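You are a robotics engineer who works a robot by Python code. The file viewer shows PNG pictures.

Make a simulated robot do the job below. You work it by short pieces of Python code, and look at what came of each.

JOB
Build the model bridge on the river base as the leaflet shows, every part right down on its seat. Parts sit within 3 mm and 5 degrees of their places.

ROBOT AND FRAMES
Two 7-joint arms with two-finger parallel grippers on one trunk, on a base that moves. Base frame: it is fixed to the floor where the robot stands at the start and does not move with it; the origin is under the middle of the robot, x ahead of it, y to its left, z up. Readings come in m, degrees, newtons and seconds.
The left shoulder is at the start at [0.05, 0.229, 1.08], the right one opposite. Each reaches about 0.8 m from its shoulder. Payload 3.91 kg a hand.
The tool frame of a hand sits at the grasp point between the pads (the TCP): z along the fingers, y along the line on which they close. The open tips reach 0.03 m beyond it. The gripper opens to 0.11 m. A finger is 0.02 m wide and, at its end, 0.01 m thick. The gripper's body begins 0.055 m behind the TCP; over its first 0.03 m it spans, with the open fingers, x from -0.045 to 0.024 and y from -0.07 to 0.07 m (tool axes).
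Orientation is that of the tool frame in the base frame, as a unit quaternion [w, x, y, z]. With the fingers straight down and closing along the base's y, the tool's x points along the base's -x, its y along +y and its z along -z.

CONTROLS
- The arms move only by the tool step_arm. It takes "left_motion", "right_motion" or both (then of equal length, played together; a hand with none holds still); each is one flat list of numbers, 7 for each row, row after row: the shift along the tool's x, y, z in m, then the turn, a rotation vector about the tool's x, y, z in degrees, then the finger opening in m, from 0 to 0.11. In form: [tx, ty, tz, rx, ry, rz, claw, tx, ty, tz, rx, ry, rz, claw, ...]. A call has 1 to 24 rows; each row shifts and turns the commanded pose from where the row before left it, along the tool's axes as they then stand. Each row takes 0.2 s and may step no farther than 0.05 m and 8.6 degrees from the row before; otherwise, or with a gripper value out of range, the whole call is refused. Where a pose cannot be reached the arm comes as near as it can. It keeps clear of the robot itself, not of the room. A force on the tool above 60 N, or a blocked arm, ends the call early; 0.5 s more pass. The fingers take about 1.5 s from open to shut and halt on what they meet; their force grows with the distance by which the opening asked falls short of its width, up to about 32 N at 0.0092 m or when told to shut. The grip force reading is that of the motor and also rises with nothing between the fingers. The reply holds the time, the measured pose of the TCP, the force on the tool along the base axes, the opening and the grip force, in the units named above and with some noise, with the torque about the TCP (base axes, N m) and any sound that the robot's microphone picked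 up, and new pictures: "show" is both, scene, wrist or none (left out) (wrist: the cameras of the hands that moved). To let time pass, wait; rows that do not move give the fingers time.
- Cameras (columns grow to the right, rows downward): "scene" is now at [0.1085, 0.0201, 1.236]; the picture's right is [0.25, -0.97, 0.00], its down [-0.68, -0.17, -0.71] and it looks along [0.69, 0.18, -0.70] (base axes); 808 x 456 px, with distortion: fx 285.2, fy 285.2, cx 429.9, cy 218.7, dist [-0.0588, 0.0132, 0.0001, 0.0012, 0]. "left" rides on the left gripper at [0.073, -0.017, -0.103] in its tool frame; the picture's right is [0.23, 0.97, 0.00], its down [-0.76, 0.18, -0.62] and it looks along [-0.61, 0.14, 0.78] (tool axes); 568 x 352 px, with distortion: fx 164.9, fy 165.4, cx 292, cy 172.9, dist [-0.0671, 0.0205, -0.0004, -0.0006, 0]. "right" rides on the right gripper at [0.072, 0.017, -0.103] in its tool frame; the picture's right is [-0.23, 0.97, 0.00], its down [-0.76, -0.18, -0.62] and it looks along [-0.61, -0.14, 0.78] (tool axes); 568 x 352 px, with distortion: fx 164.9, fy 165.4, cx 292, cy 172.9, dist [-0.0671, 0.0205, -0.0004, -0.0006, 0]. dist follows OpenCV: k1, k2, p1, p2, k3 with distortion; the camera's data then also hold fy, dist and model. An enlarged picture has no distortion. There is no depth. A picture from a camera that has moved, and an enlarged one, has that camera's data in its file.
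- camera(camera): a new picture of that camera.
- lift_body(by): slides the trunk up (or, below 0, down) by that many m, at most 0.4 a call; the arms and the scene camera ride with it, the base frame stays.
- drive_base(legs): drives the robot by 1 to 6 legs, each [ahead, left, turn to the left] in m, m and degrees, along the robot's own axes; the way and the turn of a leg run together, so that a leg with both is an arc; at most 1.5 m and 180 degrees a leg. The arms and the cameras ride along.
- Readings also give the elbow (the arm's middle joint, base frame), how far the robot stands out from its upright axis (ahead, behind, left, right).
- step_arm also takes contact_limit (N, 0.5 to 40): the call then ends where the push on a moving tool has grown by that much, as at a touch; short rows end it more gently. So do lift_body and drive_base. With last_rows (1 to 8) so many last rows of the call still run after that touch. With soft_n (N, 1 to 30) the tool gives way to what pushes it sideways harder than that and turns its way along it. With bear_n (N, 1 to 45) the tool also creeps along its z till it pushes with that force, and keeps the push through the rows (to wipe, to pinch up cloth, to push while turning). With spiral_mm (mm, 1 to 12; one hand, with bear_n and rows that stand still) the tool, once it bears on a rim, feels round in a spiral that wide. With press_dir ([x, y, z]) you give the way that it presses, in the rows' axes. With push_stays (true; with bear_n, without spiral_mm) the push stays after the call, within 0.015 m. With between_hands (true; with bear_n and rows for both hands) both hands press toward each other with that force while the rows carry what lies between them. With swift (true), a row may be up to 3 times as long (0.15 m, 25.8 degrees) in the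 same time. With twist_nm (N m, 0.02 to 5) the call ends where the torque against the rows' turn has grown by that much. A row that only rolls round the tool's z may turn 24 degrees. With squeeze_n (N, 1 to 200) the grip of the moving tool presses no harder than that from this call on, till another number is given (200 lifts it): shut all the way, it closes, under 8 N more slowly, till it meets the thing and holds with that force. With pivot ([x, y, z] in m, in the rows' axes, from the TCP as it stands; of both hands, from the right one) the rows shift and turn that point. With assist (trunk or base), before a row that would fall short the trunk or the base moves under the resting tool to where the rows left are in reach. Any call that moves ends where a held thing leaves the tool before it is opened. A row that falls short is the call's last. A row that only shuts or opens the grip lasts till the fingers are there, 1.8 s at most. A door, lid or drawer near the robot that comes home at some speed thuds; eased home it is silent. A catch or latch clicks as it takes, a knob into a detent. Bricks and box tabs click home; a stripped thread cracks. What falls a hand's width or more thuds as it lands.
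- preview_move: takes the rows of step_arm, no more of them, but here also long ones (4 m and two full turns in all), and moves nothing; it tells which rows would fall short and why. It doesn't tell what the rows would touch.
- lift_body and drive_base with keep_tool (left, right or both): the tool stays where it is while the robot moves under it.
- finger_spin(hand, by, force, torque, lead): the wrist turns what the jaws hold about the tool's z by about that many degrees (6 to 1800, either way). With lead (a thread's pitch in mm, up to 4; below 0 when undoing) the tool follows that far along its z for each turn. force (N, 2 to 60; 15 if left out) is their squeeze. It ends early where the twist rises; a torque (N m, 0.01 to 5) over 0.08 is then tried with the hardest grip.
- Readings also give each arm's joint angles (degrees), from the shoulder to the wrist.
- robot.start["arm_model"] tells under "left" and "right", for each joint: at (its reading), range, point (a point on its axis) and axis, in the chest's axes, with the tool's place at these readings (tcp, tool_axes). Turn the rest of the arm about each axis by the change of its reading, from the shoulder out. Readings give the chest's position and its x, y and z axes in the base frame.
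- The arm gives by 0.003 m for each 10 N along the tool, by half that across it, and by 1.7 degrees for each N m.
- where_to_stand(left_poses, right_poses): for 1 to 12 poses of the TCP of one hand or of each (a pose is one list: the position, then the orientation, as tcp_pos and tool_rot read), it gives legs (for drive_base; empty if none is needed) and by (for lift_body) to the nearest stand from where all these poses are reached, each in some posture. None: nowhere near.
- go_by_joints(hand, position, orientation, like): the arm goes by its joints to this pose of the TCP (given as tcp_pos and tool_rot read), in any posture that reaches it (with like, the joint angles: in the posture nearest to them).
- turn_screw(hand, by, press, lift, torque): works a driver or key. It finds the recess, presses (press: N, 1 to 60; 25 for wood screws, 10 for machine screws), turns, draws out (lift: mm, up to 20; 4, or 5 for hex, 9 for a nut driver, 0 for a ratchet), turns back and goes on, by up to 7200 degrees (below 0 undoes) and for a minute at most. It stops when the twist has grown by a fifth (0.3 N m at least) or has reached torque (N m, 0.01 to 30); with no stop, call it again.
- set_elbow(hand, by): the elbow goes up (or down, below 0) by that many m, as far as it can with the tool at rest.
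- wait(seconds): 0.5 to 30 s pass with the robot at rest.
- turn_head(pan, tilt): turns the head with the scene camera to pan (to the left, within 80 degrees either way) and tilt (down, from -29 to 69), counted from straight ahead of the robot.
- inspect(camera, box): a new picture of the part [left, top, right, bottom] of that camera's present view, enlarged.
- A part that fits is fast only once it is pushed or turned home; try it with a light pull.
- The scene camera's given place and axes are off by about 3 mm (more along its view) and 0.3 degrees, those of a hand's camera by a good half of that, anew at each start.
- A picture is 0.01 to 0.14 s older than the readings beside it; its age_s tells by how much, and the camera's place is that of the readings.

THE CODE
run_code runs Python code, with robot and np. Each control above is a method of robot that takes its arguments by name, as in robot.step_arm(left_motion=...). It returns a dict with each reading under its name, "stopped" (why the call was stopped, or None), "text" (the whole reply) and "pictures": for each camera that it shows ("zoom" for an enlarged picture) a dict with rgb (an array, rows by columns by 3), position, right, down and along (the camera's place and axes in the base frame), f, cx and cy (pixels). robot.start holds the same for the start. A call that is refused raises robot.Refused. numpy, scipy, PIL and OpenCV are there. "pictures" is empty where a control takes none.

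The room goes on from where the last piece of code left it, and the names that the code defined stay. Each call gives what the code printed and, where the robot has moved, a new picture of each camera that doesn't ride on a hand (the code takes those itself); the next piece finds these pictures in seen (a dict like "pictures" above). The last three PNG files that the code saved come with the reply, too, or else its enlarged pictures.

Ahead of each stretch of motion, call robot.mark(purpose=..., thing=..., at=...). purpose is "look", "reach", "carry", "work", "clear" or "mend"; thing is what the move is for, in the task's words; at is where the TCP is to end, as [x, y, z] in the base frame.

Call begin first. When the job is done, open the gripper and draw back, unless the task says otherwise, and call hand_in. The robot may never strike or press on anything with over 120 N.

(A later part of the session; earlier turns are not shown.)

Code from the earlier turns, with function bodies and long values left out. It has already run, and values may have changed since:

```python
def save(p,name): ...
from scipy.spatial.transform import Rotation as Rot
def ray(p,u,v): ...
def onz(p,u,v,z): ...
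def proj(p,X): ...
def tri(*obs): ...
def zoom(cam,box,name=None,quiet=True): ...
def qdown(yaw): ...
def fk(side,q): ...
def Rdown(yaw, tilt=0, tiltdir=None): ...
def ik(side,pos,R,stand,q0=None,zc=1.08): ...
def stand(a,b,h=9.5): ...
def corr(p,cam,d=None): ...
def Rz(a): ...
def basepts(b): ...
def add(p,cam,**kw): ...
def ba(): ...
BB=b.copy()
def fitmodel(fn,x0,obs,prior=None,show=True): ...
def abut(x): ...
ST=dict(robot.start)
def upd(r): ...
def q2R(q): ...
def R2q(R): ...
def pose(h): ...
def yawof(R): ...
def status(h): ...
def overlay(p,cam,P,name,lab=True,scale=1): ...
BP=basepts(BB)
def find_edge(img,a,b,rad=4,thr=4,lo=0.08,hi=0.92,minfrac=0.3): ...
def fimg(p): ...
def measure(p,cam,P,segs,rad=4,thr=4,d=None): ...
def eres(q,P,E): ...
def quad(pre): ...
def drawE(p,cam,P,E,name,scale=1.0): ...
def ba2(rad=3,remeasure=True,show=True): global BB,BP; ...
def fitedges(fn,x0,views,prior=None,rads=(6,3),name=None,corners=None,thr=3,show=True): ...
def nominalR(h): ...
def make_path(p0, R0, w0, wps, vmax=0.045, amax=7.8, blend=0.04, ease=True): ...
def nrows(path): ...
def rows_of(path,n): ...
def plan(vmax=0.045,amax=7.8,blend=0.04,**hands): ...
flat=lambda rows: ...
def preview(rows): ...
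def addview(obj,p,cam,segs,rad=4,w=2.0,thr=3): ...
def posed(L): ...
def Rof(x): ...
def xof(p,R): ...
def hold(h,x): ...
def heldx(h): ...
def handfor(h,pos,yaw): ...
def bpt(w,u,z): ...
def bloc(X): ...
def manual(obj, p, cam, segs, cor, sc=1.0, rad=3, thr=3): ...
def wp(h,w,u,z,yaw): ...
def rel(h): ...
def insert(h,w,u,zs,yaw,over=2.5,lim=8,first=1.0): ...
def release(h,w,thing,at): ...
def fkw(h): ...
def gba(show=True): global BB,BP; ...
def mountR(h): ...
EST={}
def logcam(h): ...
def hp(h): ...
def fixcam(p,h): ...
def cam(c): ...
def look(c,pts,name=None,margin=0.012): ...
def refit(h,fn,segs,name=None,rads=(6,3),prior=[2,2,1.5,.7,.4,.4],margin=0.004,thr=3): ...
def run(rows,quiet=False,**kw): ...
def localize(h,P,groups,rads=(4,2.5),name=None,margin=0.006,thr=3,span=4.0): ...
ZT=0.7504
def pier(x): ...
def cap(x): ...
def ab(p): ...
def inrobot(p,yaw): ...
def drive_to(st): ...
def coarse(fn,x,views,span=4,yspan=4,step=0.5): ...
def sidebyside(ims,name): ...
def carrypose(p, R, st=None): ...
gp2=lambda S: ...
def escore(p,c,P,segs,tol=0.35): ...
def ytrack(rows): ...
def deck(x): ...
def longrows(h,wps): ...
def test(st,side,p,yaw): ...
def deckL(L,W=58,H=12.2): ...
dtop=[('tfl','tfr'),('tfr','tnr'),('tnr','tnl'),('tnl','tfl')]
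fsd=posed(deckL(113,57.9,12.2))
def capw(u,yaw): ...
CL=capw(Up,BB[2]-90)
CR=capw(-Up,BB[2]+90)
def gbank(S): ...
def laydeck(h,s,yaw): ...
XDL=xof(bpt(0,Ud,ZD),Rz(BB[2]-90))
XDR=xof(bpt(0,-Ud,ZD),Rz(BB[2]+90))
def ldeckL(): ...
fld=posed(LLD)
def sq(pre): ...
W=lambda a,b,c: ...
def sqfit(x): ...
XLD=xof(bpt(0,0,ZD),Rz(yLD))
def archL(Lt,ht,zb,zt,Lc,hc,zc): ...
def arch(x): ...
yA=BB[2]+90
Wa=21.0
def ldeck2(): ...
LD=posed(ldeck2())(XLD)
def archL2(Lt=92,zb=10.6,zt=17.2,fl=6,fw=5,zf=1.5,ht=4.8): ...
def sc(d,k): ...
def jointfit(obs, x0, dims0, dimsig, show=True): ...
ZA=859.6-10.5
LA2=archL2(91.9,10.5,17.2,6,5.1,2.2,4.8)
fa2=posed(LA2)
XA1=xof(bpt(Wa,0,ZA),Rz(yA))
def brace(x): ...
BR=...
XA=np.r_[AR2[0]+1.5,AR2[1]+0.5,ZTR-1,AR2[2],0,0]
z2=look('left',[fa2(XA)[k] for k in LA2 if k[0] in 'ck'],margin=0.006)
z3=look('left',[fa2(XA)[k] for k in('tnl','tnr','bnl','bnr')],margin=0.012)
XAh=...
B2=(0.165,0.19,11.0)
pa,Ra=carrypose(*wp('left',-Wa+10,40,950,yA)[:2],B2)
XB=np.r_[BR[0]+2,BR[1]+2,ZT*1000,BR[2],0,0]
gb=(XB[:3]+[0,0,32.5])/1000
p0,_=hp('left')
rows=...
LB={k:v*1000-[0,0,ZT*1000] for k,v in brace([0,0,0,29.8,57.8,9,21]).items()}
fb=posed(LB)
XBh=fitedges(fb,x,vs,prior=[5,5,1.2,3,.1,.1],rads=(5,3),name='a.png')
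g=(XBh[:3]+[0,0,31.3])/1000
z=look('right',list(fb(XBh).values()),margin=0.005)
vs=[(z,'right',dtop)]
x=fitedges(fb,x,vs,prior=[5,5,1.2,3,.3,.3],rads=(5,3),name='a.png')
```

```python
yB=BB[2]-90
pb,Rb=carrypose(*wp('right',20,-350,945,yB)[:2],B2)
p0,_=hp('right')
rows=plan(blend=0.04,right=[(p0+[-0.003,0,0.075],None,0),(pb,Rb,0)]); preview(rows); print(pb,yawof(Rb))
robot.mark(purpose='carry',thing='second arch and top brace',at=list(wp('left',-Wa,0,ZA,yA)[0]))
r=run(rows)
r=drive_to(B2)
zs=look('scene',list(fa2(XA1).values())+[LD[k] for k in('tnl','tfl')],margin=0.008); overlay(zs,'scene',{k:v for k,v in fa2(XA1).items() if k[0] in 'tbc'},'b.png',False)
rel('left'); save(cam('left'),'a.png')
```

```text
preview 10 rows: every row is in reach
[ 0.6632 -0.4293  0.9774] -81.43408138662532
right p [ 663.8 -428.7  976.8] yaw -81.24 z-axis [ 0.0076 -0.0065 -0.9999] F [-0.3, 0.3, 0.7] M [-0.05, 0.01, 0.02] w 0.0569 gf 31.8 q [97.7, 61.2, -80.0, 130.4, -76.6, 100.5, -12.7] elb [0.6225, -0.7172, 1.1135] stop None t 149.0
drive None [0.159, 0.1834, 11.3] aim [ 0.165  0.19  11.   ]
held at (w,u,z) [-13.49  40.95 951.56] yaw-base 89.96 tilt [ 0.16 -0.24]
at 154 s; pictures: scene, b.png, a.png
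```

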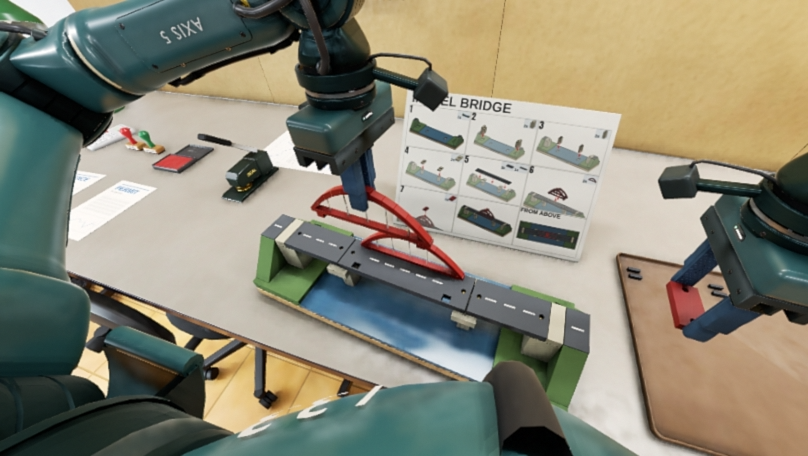

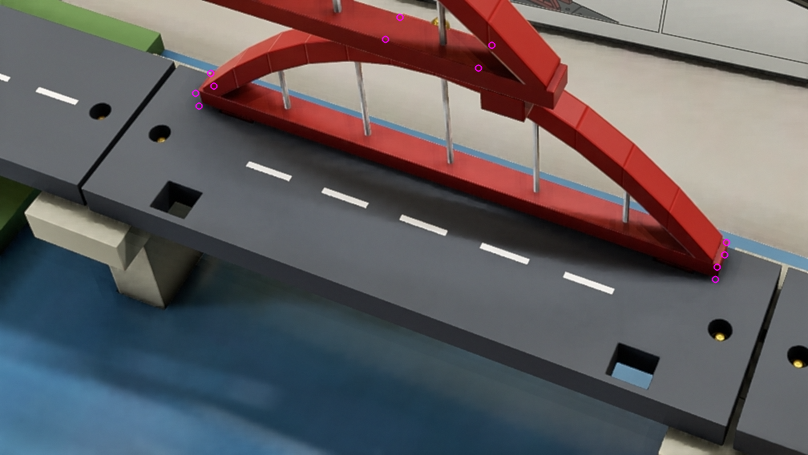

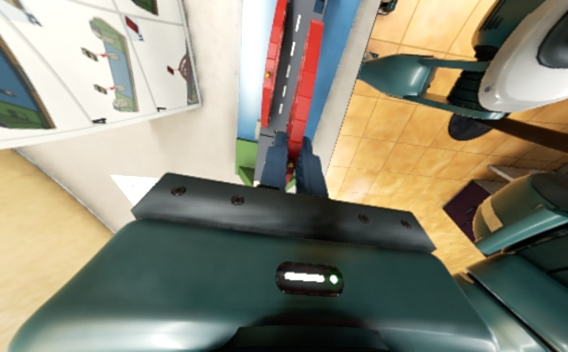

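```python
r=run(plan(vmax=0.03,blend=0.02,left=[wp('left',-Wa+1.5,0,915,yA),wp('left',-Wa+1.5,0,870,yA)]))
gdeck2=[sq('snr')[:0]+[('tnl','tnr',.1,.9),('tnl','tfl',.02,.12),('tnr','tfr',.02,.35)]]
localize('left',LD,gdeck2,span=4); rel('left')
xa=heldx('left'); Pa=fa2(xa); OV={**{k:v for k,v in LD.items() if k[0]=='s'},**{'a'+k:v for k,v in Pa.items() if k[0] in 'tb' or k[2:3]=='l'}}
zf1=look('scene',[Pa['tnl'],Pa['tnr'],LD['snlii'],LD['snloo'],LD['snlio']],margin=0.006); overlay(zf1,'scene',OV,'a.png',False)
zf2=look('scene',[Pa['tfl'],Pa['tfr'],LD['sflii'],LD['sfloo'],LD['sflio']],margin=0.006); overlay(zf2,'scene',OV,'b.png',False)
zf3=look('left',[Pa['tnl'],Pa['tnr'],LD['snlii'],LD['snloo'],LD['snlio'],LD['tnl']],margin=0.006); overlay(zf3,'left',{**OV,**LD},'c.png',False,1.3)
```

```text
left p [464.3 382.3 952. ] yaw 94.46 z-axis [ 0.0057  0.0002 -1.    ] F [-0.3, 0.1, 0.7] M [0.02, -0.02, -0.02] w 0.0095 gf 31.6 q [96.5, 42.8, -84.7, 127.0, -80.6, 94.8, -12.1] elb [0.3571, 0.659, 1.113] stop None t 155.3
localize [-0.  0.  0.  0.  0.  0.] [(0, 3, 0.0)]
held at (w,u,z) [-18.87   1.52 870.19] yaw-base 89.99 tilt [-0.05  0.14]
at 155 s; pictures: scene, a.png, b.png, c.png
```

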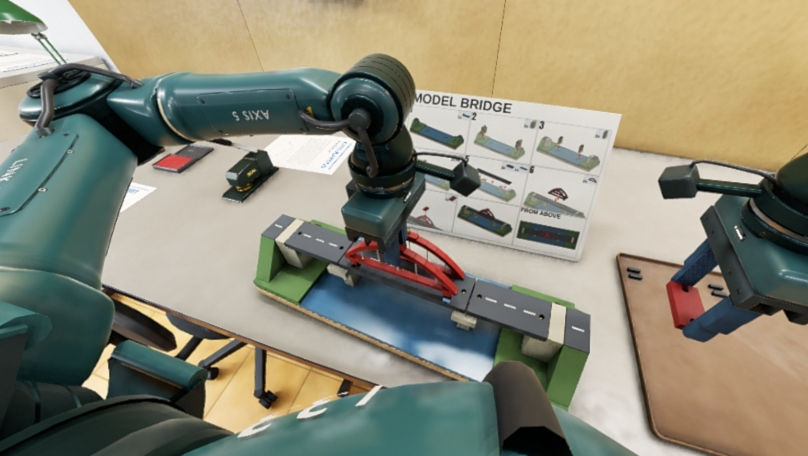

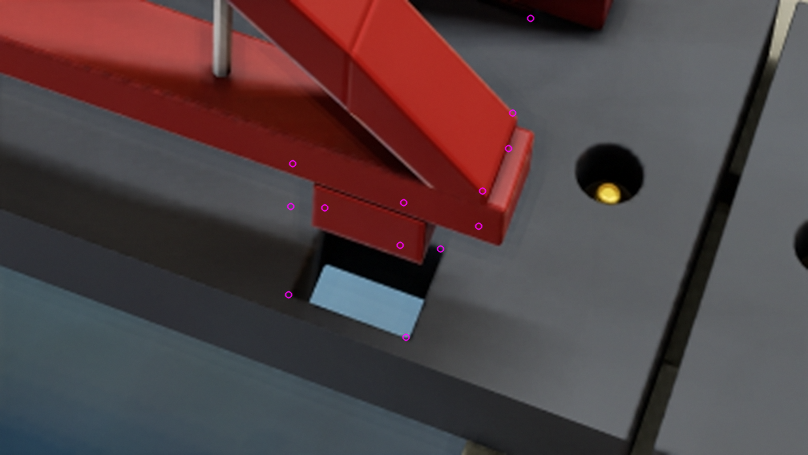

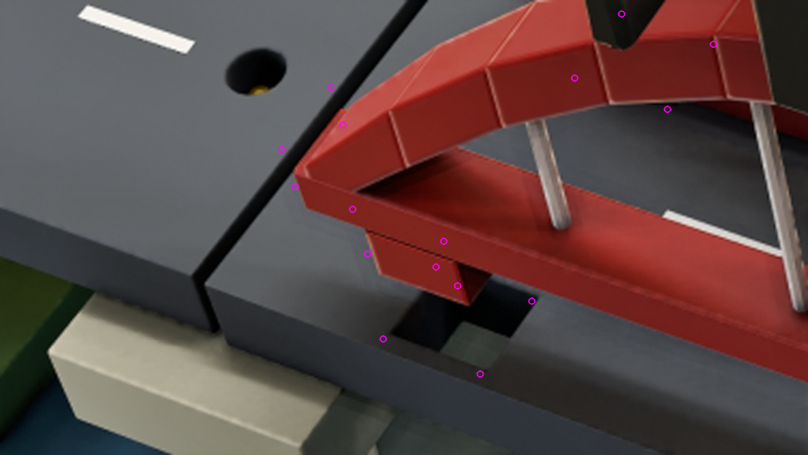

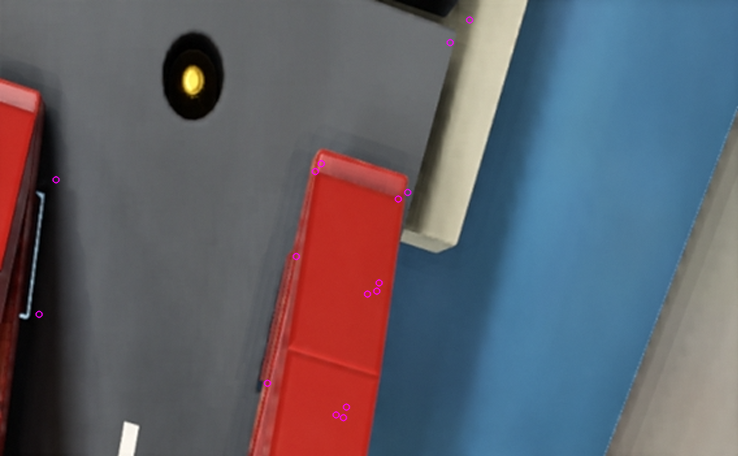

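```python
LD['hn']=bpt(0,-98.05,859.6)
obs=[(zf1,'scene',dict(tnl=(502,210),tnr=(533,131),bnl=(499,246),unli=(315,184),unlo=(427,221),vnli=(313,225),vnlo=(423,265)),dict(snlio=(291,297),snloo=(409,339),snloi=(443,250),hn=(609,174))),
 (zf2,'scene',dict(tfl=(294,172),bfl=(307,208),tfr=(343,109),uflo=(366,230),ufli=(458,262),vflo=(380,273),vfli=(471,305)),dict(sfloo=(390,334),sflio=(487,368),sflii=(539,295))),
 (zf3,'left',sc(dict(tnr=(319,149),tnl=(410,177),unro=(292,243),unri=(263,375)),1.3),sc(dict(tnl=(457,32),snroi=(45,193),snrii=(27,320),hn=(193,76)),1.3))]
xj,cams=jointfit(obs,xa,np.array([91.9,10.5,17.2,6,5.1,2.3,4.8]),np.array([.5,.5,.5,.3,.3,.5,.2]))
```

```text
arch at [-20.38  -0.88 870.02] yaw-base 90.44 tilt [-0.42 -0.22] dims [91.57 10.52 17.18  6.01  5.12  2.28  4.92] shifts ['left', 'scene'] [-1.1  -1.04  0.14 -0.47  0.27  0.61] rms 1.01
at 155 s; pictures: none, as the robot has not moved
```

```python
t,R=EST['left']; EST['left']=(t+xj[13:16]/1000,R); xx=xj[:6].copy(); xx[4:]=[-0.25,-0.15]; hold('left',xx)
rows=plan(vmax=0.005,blend=0.001,left=[wp('left',-Wa,0,864,yA),wp('left',-Wa,0,ZA-2,yA)])
r=run(rows,contact_limit=5); rel('left')
XA2=xof(bpt(-Wa,0,ZA),Rz(yA))
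zs=look('scene',list(fa2(XA2).values())+[LD[k] for k in('tnl','tfl')],margin=0.008); overlay(zs,'scene',{k:v for k,v in fa2(XA2).items() if k[0] in 'tbc'},'b.png',False)
z=look('left',[LD[k] for k in('tnl','tnr','snlii','snrii')]+[bpt(21,0,930),bpt(-21,0,930)],'a.png',margin=0.008)
```

```text
in hand [ 0.56  0.13 82.21] [-0.01 -0.21  0.15]
STOPPED stopped in row 6 (left hand): the force on the tool changed by as much as was asked; the commanded pose now lies on the row's line, as far along as the tool got
left p [463.7 381.1 932.4] yaw 93.97 z-axis [ 0.0057  0.0002 -1.    ] F [0.3, 0.5, 0.7] M [0.05, 0.01, 0.0] w 0.0095 gf 32.1 q [94.1, 43.2, -86.4, 127.7, -83.9, 93.2, -12.6] elb [0.3574, 0.6619, 1.1021] stop stopped in row 6 (left hand): the force on the tool changed by as much as was asked; the commanded pose now lies on the row's line, as far along as the tool got t 157.2
held at (w,u,z) [-19.97   0.36 849.66] yaw-base 89.96 tilt [-0.29 -0.19]
at 157 s; pictures: scene, b.png, a.png
```

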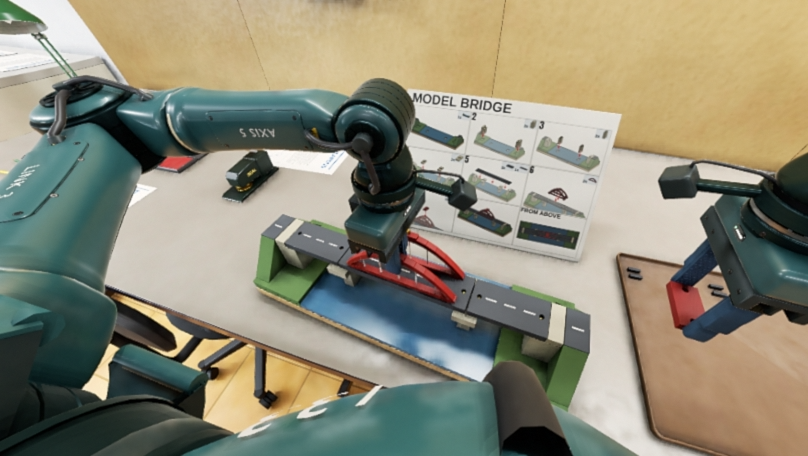

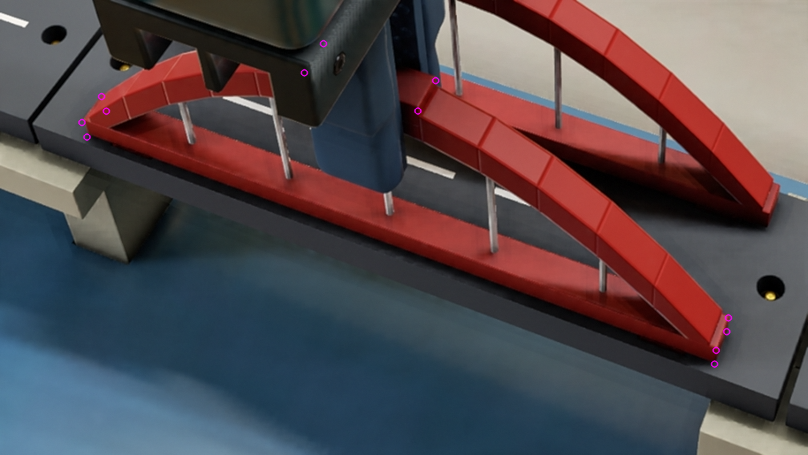

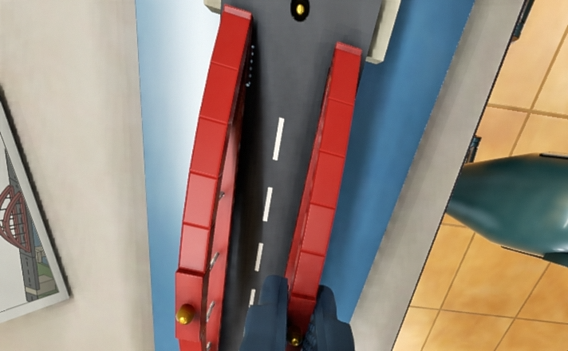

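```python
p0,_=hp('left')
release('left',0.020,'second arch',p0+[0,0,0.07])
pa,Ra=inrobot([0.38,0.45,1.03],83)
ZB=849.7+75.7
rows=plan(blend=0.03,left=[(p0+[0,0,0.075],None,0.020),(p0+[-0.005,0.08,0.085],None,0.03),(pa,Ra,0.11)],right=[wp('right',10,-200,968,yB),wp('right',1.5,-30,968,yB),wp('right',1.5,2,955,yB)]); preview(rows); d=ytrack(rows)
assert d>0.27
robot.mark(purpose='carry',thing='top brace',at=list(wp('right',0,0,ZB,yB)[0]))
r=run(rows)
XA1=xof(bpt(Wa,0,849.7),Rz(yA)); XA2=xof(bpt(-Wa,0,849.7),Rz(yA))
AP={**{'A'+k:v for k,v in fa2(XA1).items()},**{'B'+k:v for k,v in fa2(XA2).items()}}
z=look('right',[AP[a+k] for a in 'AB' for k in('cfl','cfr','cnl','cnr')]+list(fb(heldx('right')).values()),margin=0.008); overlay(z,'right',{**{k:v for k,v in AP.items() if k[1]=='c'},**{k:v for k,v in fb(heldx('right')).items() if k[0] in 'to'}},'a.png',False,1.4)
zs=look('scene',[AP[k] for k in('Btfl','Btnl','Bbfl','Bbnl','Acfr')],margin=0.006); overlay(zs,'scene',{k:v for k,v in AP.items() if k[1] in 'tbc'},'b.png',False)
```

```text
preview 10 rows: every row is in reach
min distance of the hands 0.298
left p [ 444.3  699.4 1029.6] yaw 94.14 z-axis [-0.0097 -0.0046 -0.9999] F [-1.0, 0.8, -0.8] M [-0.01, -0.01, -0.01] w 0.1102 gf 0.1 q [96.5, 80.3, -72.4, 101.1, -83.6, 113.8, -74.8] elb [0.1712, 0.73, 1.0969] stop None t 160.1
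right p [483.6 383.9 988.3] yaw -85.70 z-axis [ 0.0029 -0.0027 -1.    ] F [1.0, 0.4, -0.9] M [-0.02, 0.01, -0.01] w 0.0569 gf 32.2 q [101.7, -7.5, -84.6, 83.8, -78.9, 95.1, 9.3] elb [0.5355, 0.0906, 1.1494] stop None t 160.1
at 160 s; pictures: scene, a.png, b.png
```

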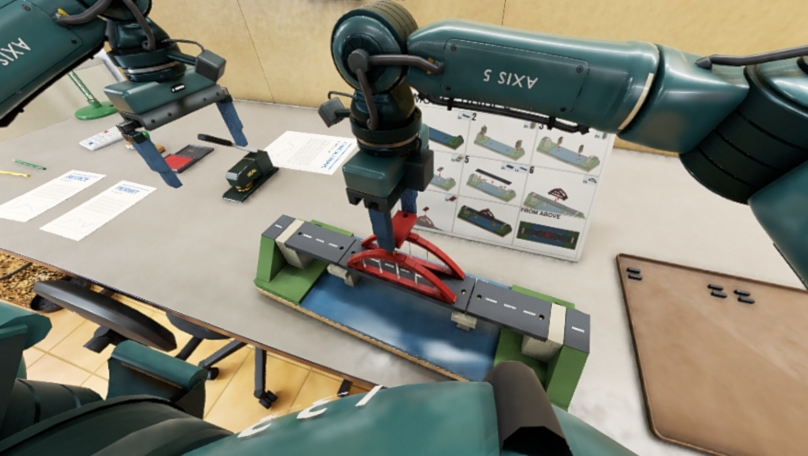

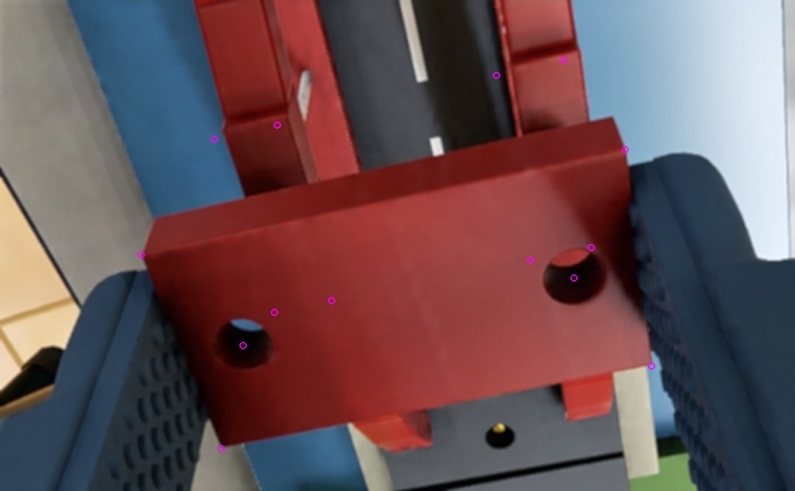

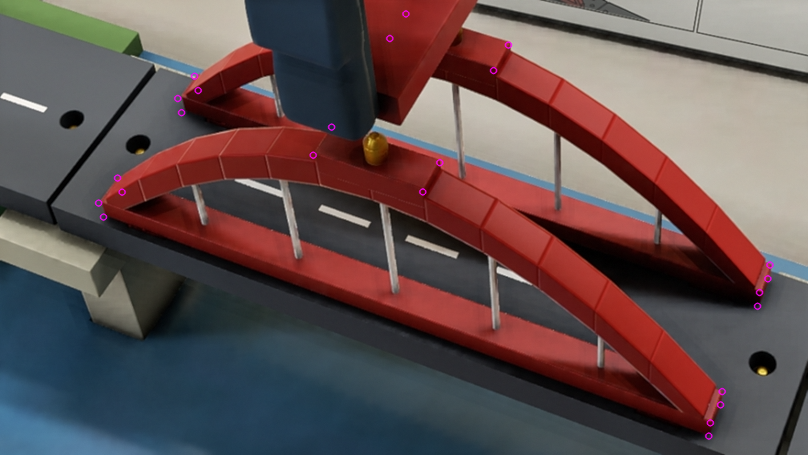

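```python
refit('right',fb,dtop,rads=(4,3),prior=[2,2,1.5,.5,.6,.6])
zc=look('right',[AP[a+k] for a in 'AB' for k in('cfl','cfr')]+[bpt(0,3,ZB)],margin=0.006); overlay(zc,'right',{k:v for k,v in AP.items() if k[1]=='c'},'a.png',True,1.5)
zs=look('scene',[AP[a+k] for a in 'AB' for k in('cfl','cfr','cnl','cnr')]+list(fb(heldx('right')).values()),margin=0.004); overlay(zs,'scene',{**{k:v for k,v in AP.items() if k[1]=='c'},**{k:v for k,v in fb(heldx('right')).items() if k[0] in 'tb'}},'b.png',True)
rel('right')
```

```text
[483.54 384.98 956.27 -85.86  -0.02   0.06] [(4, 4, 0.25)]
in hand [ 1.39  0.19 32.09] [-0.11  0.21 -0.18]
held at (w,u,z) [  0.25   3.27 956.27] yaw-base -90.02 tilt [-0.02  0.06]
at 160 s; pictures: a.png, b.png
```

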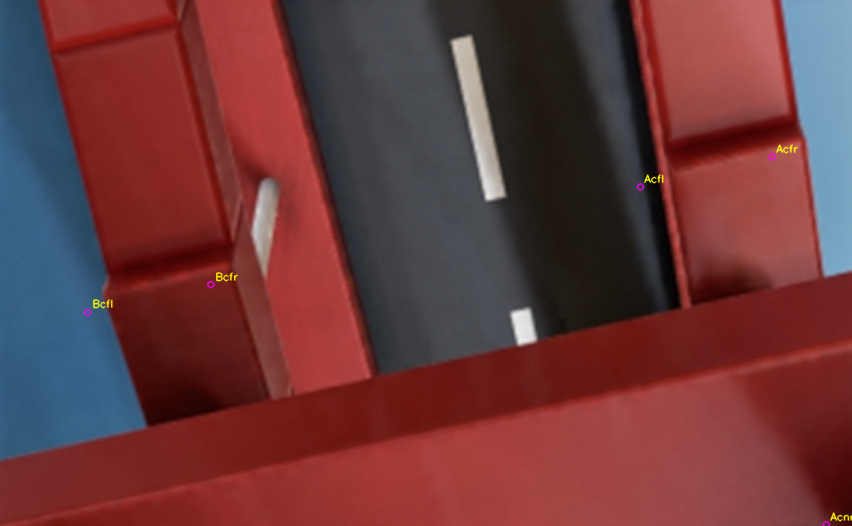

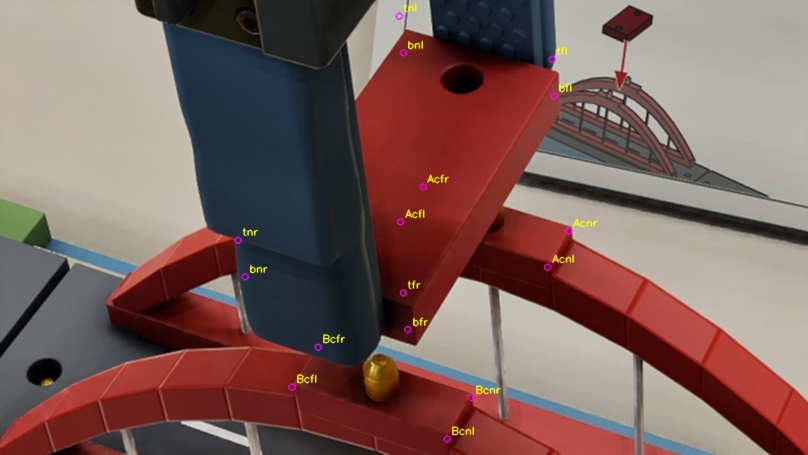

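```python
q=corr(zc,'right'); d=[]
for k,(u,v) in sc(dict(Bcfl=(107,294),Bcfr=(231,266),Acfl=(671,171),Acfr=(803,141)),1.5).items():
    X=onz(q,u,v,ZB/1000); d.append(AP[k]-X); print(k,bloc(X).round(2),bloc(AP[k]).round(2))
t,R=EST['right']; EST['right']=(t+np.mean(d,0)*[1,1,0],R); rel('right')
rows=plan(vmax=0.008,blend=0.002,right=[wp('right',0,0,941,yB),wp('right',0,0,ZB-2.5,yB)])
r=run(rows,contact_limit=5); rel('right')
XBf=xof(bpt(0,0,ZB),Rz(yB))
zs=look('scene',list(fb(XBf).values()),margin=0.012); overlay(zs,'scene',{k:v for k,v in fb(XBf).items() if k[0] in 'tb'},'b.png',False)
z=look('right',list(fb(heldx('right')).values()),'a.png',margin=0.012)
```

```text
Bcfl [-23.91  15.99 925.4 ] [-25.8  15.  925.4]
Bcfr [-14.3   15.97 925.4 ] [-16.2  15.  925.4]
Acfl [ 18.58  15.59 925.4 ] [ 16.2  15.  925.4]
Acfr [ 28.15  15.59 925.4 ] [ 25.8  15.  925.4]
held at (w,u,z) [ -1.88   2.49 956.27] yaw-base -90.02 tilt [-0.02  0.06]
STOPPED stopped in row 6 (right hand): the force on the tool changed by as much as was asked; the commanded pose now lies on the row's line, as far along as the tool got
right p [486.7 382.4 959. ] yaw -85.70 z-axis [ 0.0015 -0.0014 -1.    ] F [0.4, 0.0, 1.0] M [-0.02, -0.03, 0.05] w 0.0569 gf 32.4 q [99.1, -6.8, -87.2, 85.3, -81.2, 92.6, 9.5] elb [0.5398, 0.0866, 1.133] stop stopped in row 6 (right hand): the force on the tool changed by as much as was asked; the commanded pose now lies on the row's line, as far along as the tool got t 162.2
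held at (w,u,z) [  3.35   1.19 927.8 ] yaw-base -90.05 tilt [-0.04  0.03]
at 162 s; pictures: scene, b.png, a.png
```

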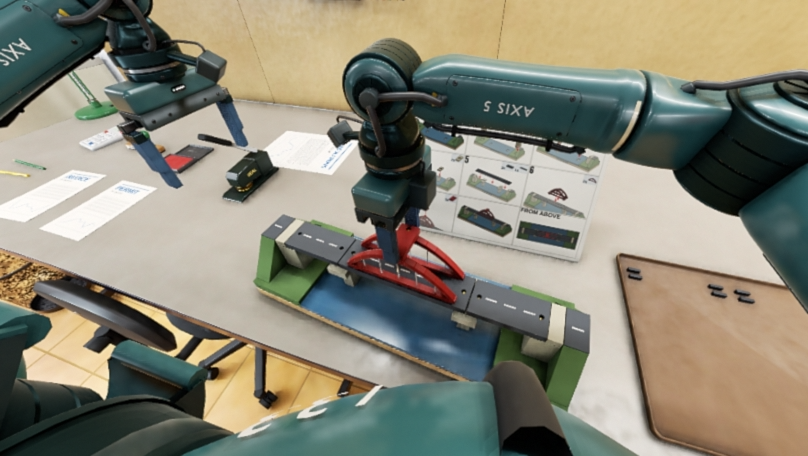

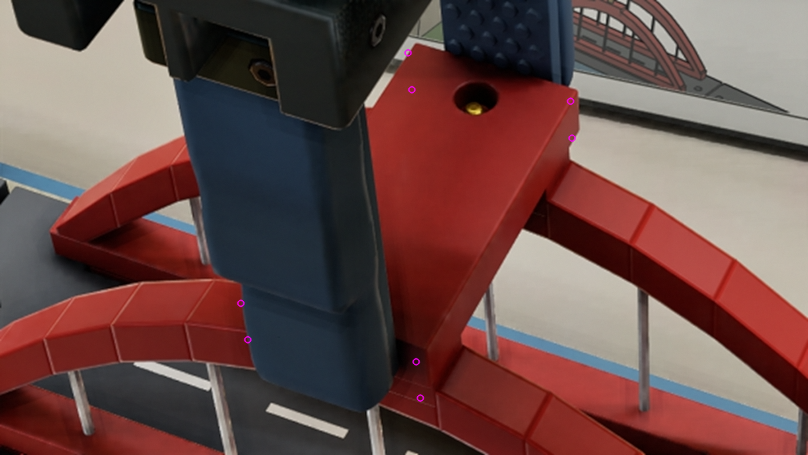

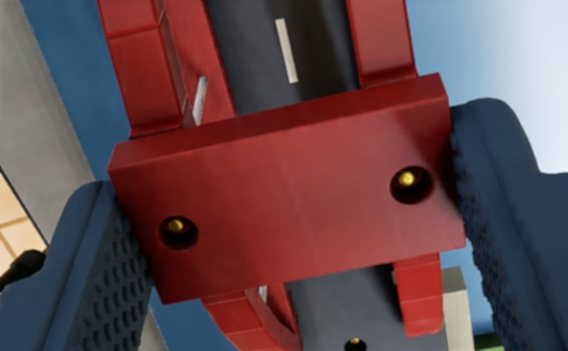

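```python
zs=look('scene',[AP['Bcnl'],AP['Bcnr'],bpt(-29,-15,ZB+9)],margin=0.008); overlay(zs,'scene',{**{k:v for k,v in AP.items() if k[1]=='c'},**{k:v for k,v in fb(XBf).items() if k[0] in 'tb'}},'a.png',True)
z=look('right',[AP[a+k] for a in 'AB' for k in('cfl','cfr')]+[bpt(0,15,ZB+9)],'b.png',margin=0.008)
```

```text
at 162 s; pictures: a.png, b.png
```

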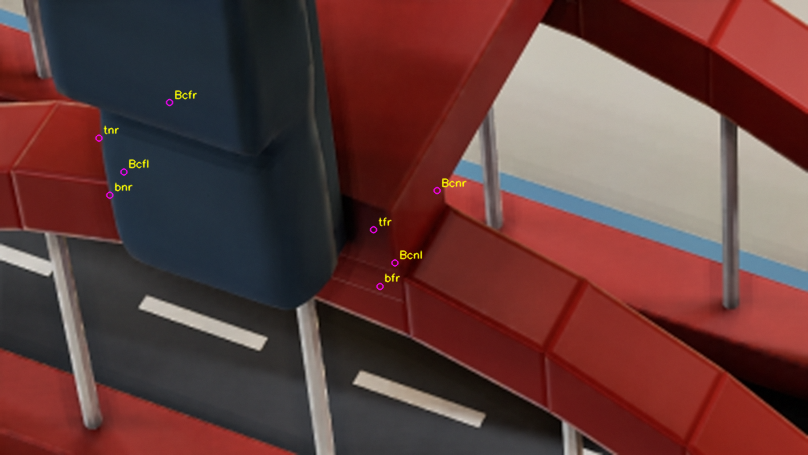

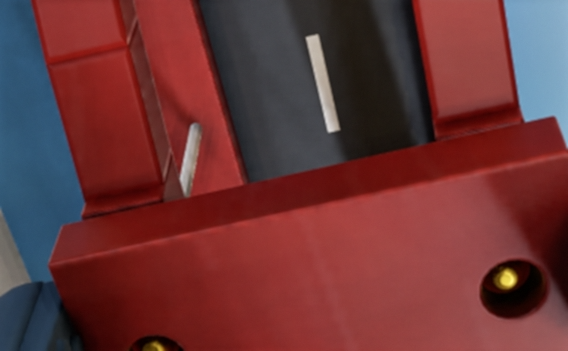

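```python
p0,_=hp('right'); pb,Rb=inrobot([0.36,-0.20,1.05],-95)
release('right',0.076,'top brace',pb)
rows=plan(blend=0.03,right=[(p0+[0,0,0.07],None,0.08),(pb,Rb,0.11)])
r=run(rows)
zall=look('scene',[BP[k] for k in('bRno','bRfo','bLno','bLfo','rLfo','rRfo')]+[bpt(0,0,940)],'a.png',margin=0.01)
zs1=look('scene',list(fb(XBf).values()),margin=0.012)
x=fitedges(fb,XBf+[1,0,0.7,0,0,0],[(zs1,'scene',dtop)],prior=[3,3,.7,2,.5,.5],rads=(10,4),name='b.png'); print('brace',bloc(x[:3]/1000),x[3]-yB)
zs2=look('scene',[AP[k] for k in('Btfl','Btnl','Bbfl','Bbnl','Acfr')]+list(CL.values())+list(CR.values()),'c.png',margin=0.004)
```

```text
right p [ 550.2   59.1 1049.3] yaw -83.84 z-axis [ 0.0055  0.0031 -1.    ] F [0.5, -0.4, 0.3] M [-0.03, 0.0, 0.01] w 0.1089 gf 0.0 q [109.4, 53.5, -81.4, 119.1, -67.9, 104.8, -15.3] elb [0.4844, -0.2221, 1.1551] stop None t 165.5
[485.42 381.35 926.01 -85.69   0.04  -0.14] [(4, 4, 0.04)]
brace [  1.8596  -0.4793 926.0135] 0.14803011785602394
at 165 s; pictures: scene, a.png, b.png, c.png
```

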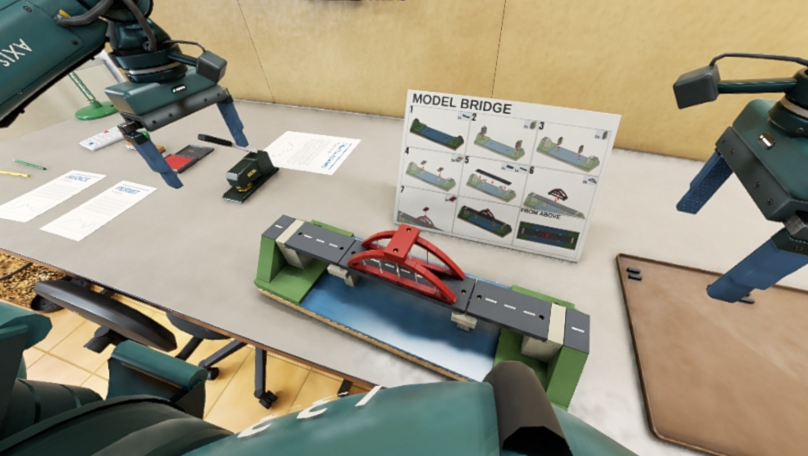

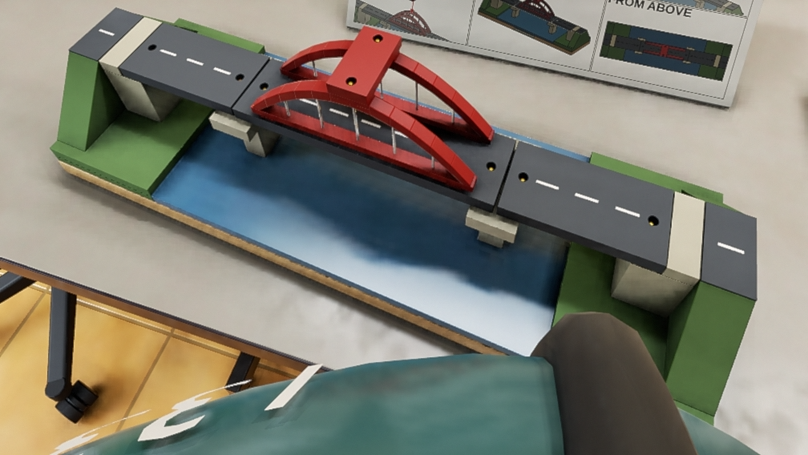

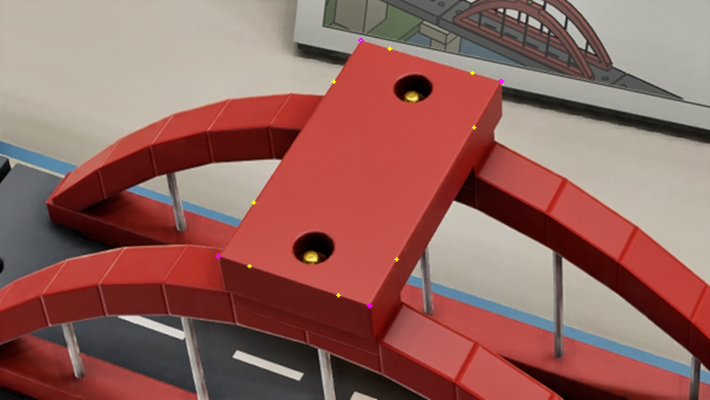

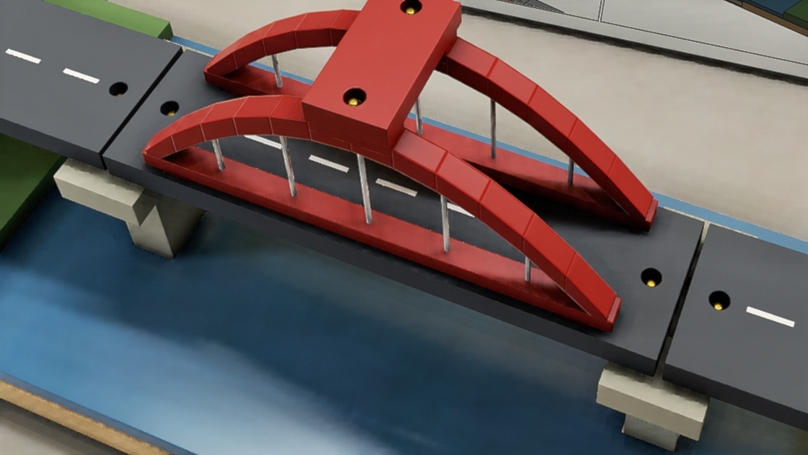

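```python
# earlier top view from the right hand with the brace seated: brace against the road's centre dashes
q=corr(z,'right')
for dz in(0,2):
    print('dz',dz,'dash',[bloc(onz(q,u,v,(859.7+dz)/1000)).round(2) for u,v in[(312,35),(334,131)]],'brace bottom',[bloc(onz(q,u,v,(925.4+dz)/1000)).round(2) for u,v in[(63,225),(556,117)]],'crowns',[bloc(onz(q,u,v,(925.4+dz)/1000)).round(2) for u,v in[(82,216),(163,200),(436,138),(523,120)]])
# the base now
def basefn(x):
    b=BB.copy(); b[:3]=x[:3]; return basepts(b)
za=look('scene',[BP[k] for k in('rLfo','rLno','rLfi','bLno','bLni')],margin=0.006); zb=look('scene',[BP[k] for k in('rRfo','rRno','rRni','rRfi','bRfi')],margin=0.006)
xb=fitedges(basefn,BB[:3],[(za,'scene',quad('rL')+[('bLni','bLno'),('bLni','bLfi',.02,.25)]),(zb,'scene',quad('rR')+[('bRfi','bRfo',.05,.5)])],prior=[3,3,1],rads=(6,3),name='a.png')
BB0=BB.copy(); BBn=BB.copy(); BBn[:3]=xb
def blocn(X): return Rz(xb[2]).T@(np.array(X)-[xb[0],xb[1],0])
for n,fn,X,sg in[('left deck',fsd,XDL,dtop),('right deck',fsd,XDR,dtop),('long deck',fld,XLD,[('tnl','tnr'),('tfl','tfr'),('tnl','tfl',.0,.07),('bnl','bfl'),('tnr','tfr',.0,.07)])]:
    zz=look('scene',[v for k,v in fn(X).items() if k[0]=='t'],margin=0.006)
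    x=fitedges(fn,X,[(zz,'scene',sg)],prior=[3,3,.3,1,.2,.2],rads=(5,3),show=False); print(n,blocn(x[:3]).round(2),'yaw',((x[3]-xb[2]+45)%90-45).round(2))
zq=look('scene',[AP[k] for k in('Btnl','Bbnl','Atnr','Abnl')],margin=0.008); overlay(zq,'scene',{k:v for k,v in AP.items() if k[1] in 'tb'},'b.png',True)
zq2=look('scene',[AP[k] for k in('Btfl','Bbfl','Atfr','Abfl')],margin=0.008); overlay(zq2,'scene',{k:v for k,v in AP.items() if k[1] in 'tb'},'c.png',True)
```

```text
dz 0 dash [array([  2.14,   9.04, 859.7 ]), array([  2.  ,  -7.14, 859.7 ])] brace bottom [array([-26.01,  15.11, 925.4 ]), array([ 32.4 ,  15.09, 925.4 ])] crowns [array([-23.42,  15.7 , 925.4 ]), array([-13.51,  15.48, 925.4 ]), array([ 18.88,  15.71, 925.4 ]), array([ 28.76,  15.58, 925.4 ])]
dz 2 dash [array([  2.32,   9.68, 861.7 ]), array([  2.17,  -6.34, 861.7 ])] brace bottom [array([-25.34,  15.97, 927.4 ]), array([ 32.22,  15.94, 927.4 ])] crowns [array([-22.79,  16.55, 927.4 ]), array([-13.03,  16.33, 927.4 ]), array([ 18.89,  16.56, 927.4 ]), array([ 28.63,  16.43, 927.4 ])]
[484.   381.55   4.14] [(6, 6, 0.92), (5, 5, 0.42)]
left deck [ -0.52 168.09 847.49] yaw 0.34
right deck [  -0.29 -168.32  848.24] yaw 0.47
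long deck [  0.35  -0.28 847.42] yaw -0.26
at 165 s; pictures: a.png, b.png, c.png
```

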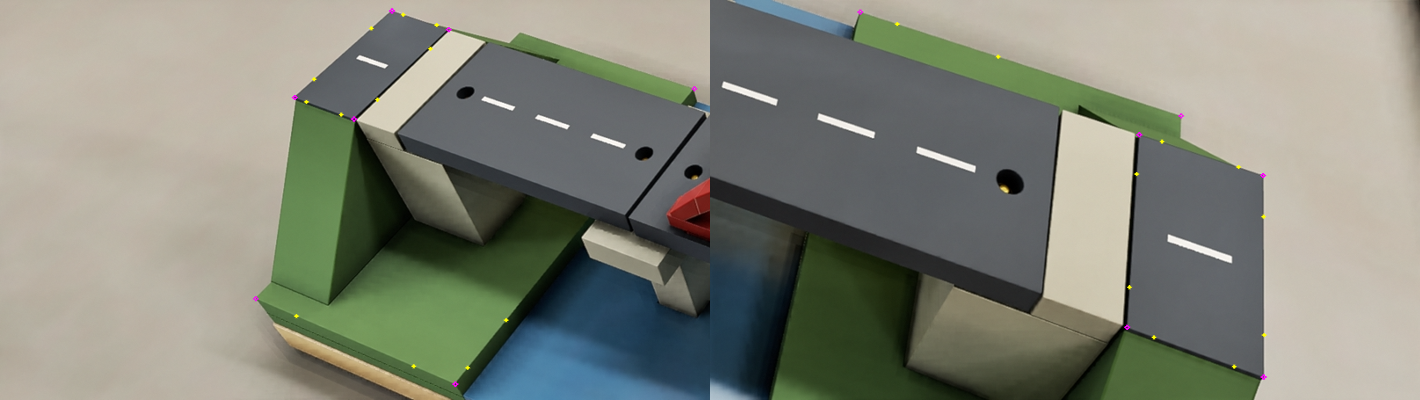

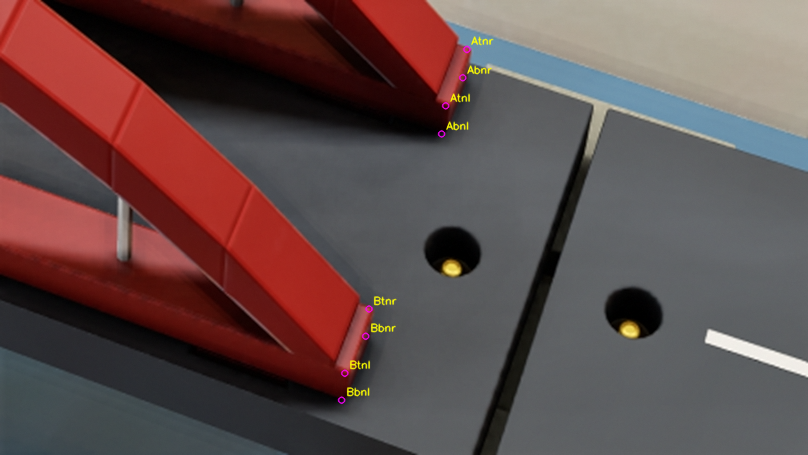

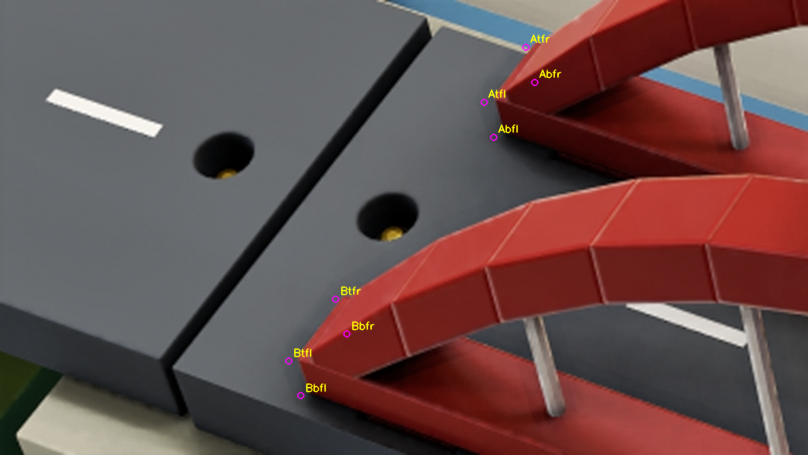

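Request:
hand_in()

```text
Handed in.
```

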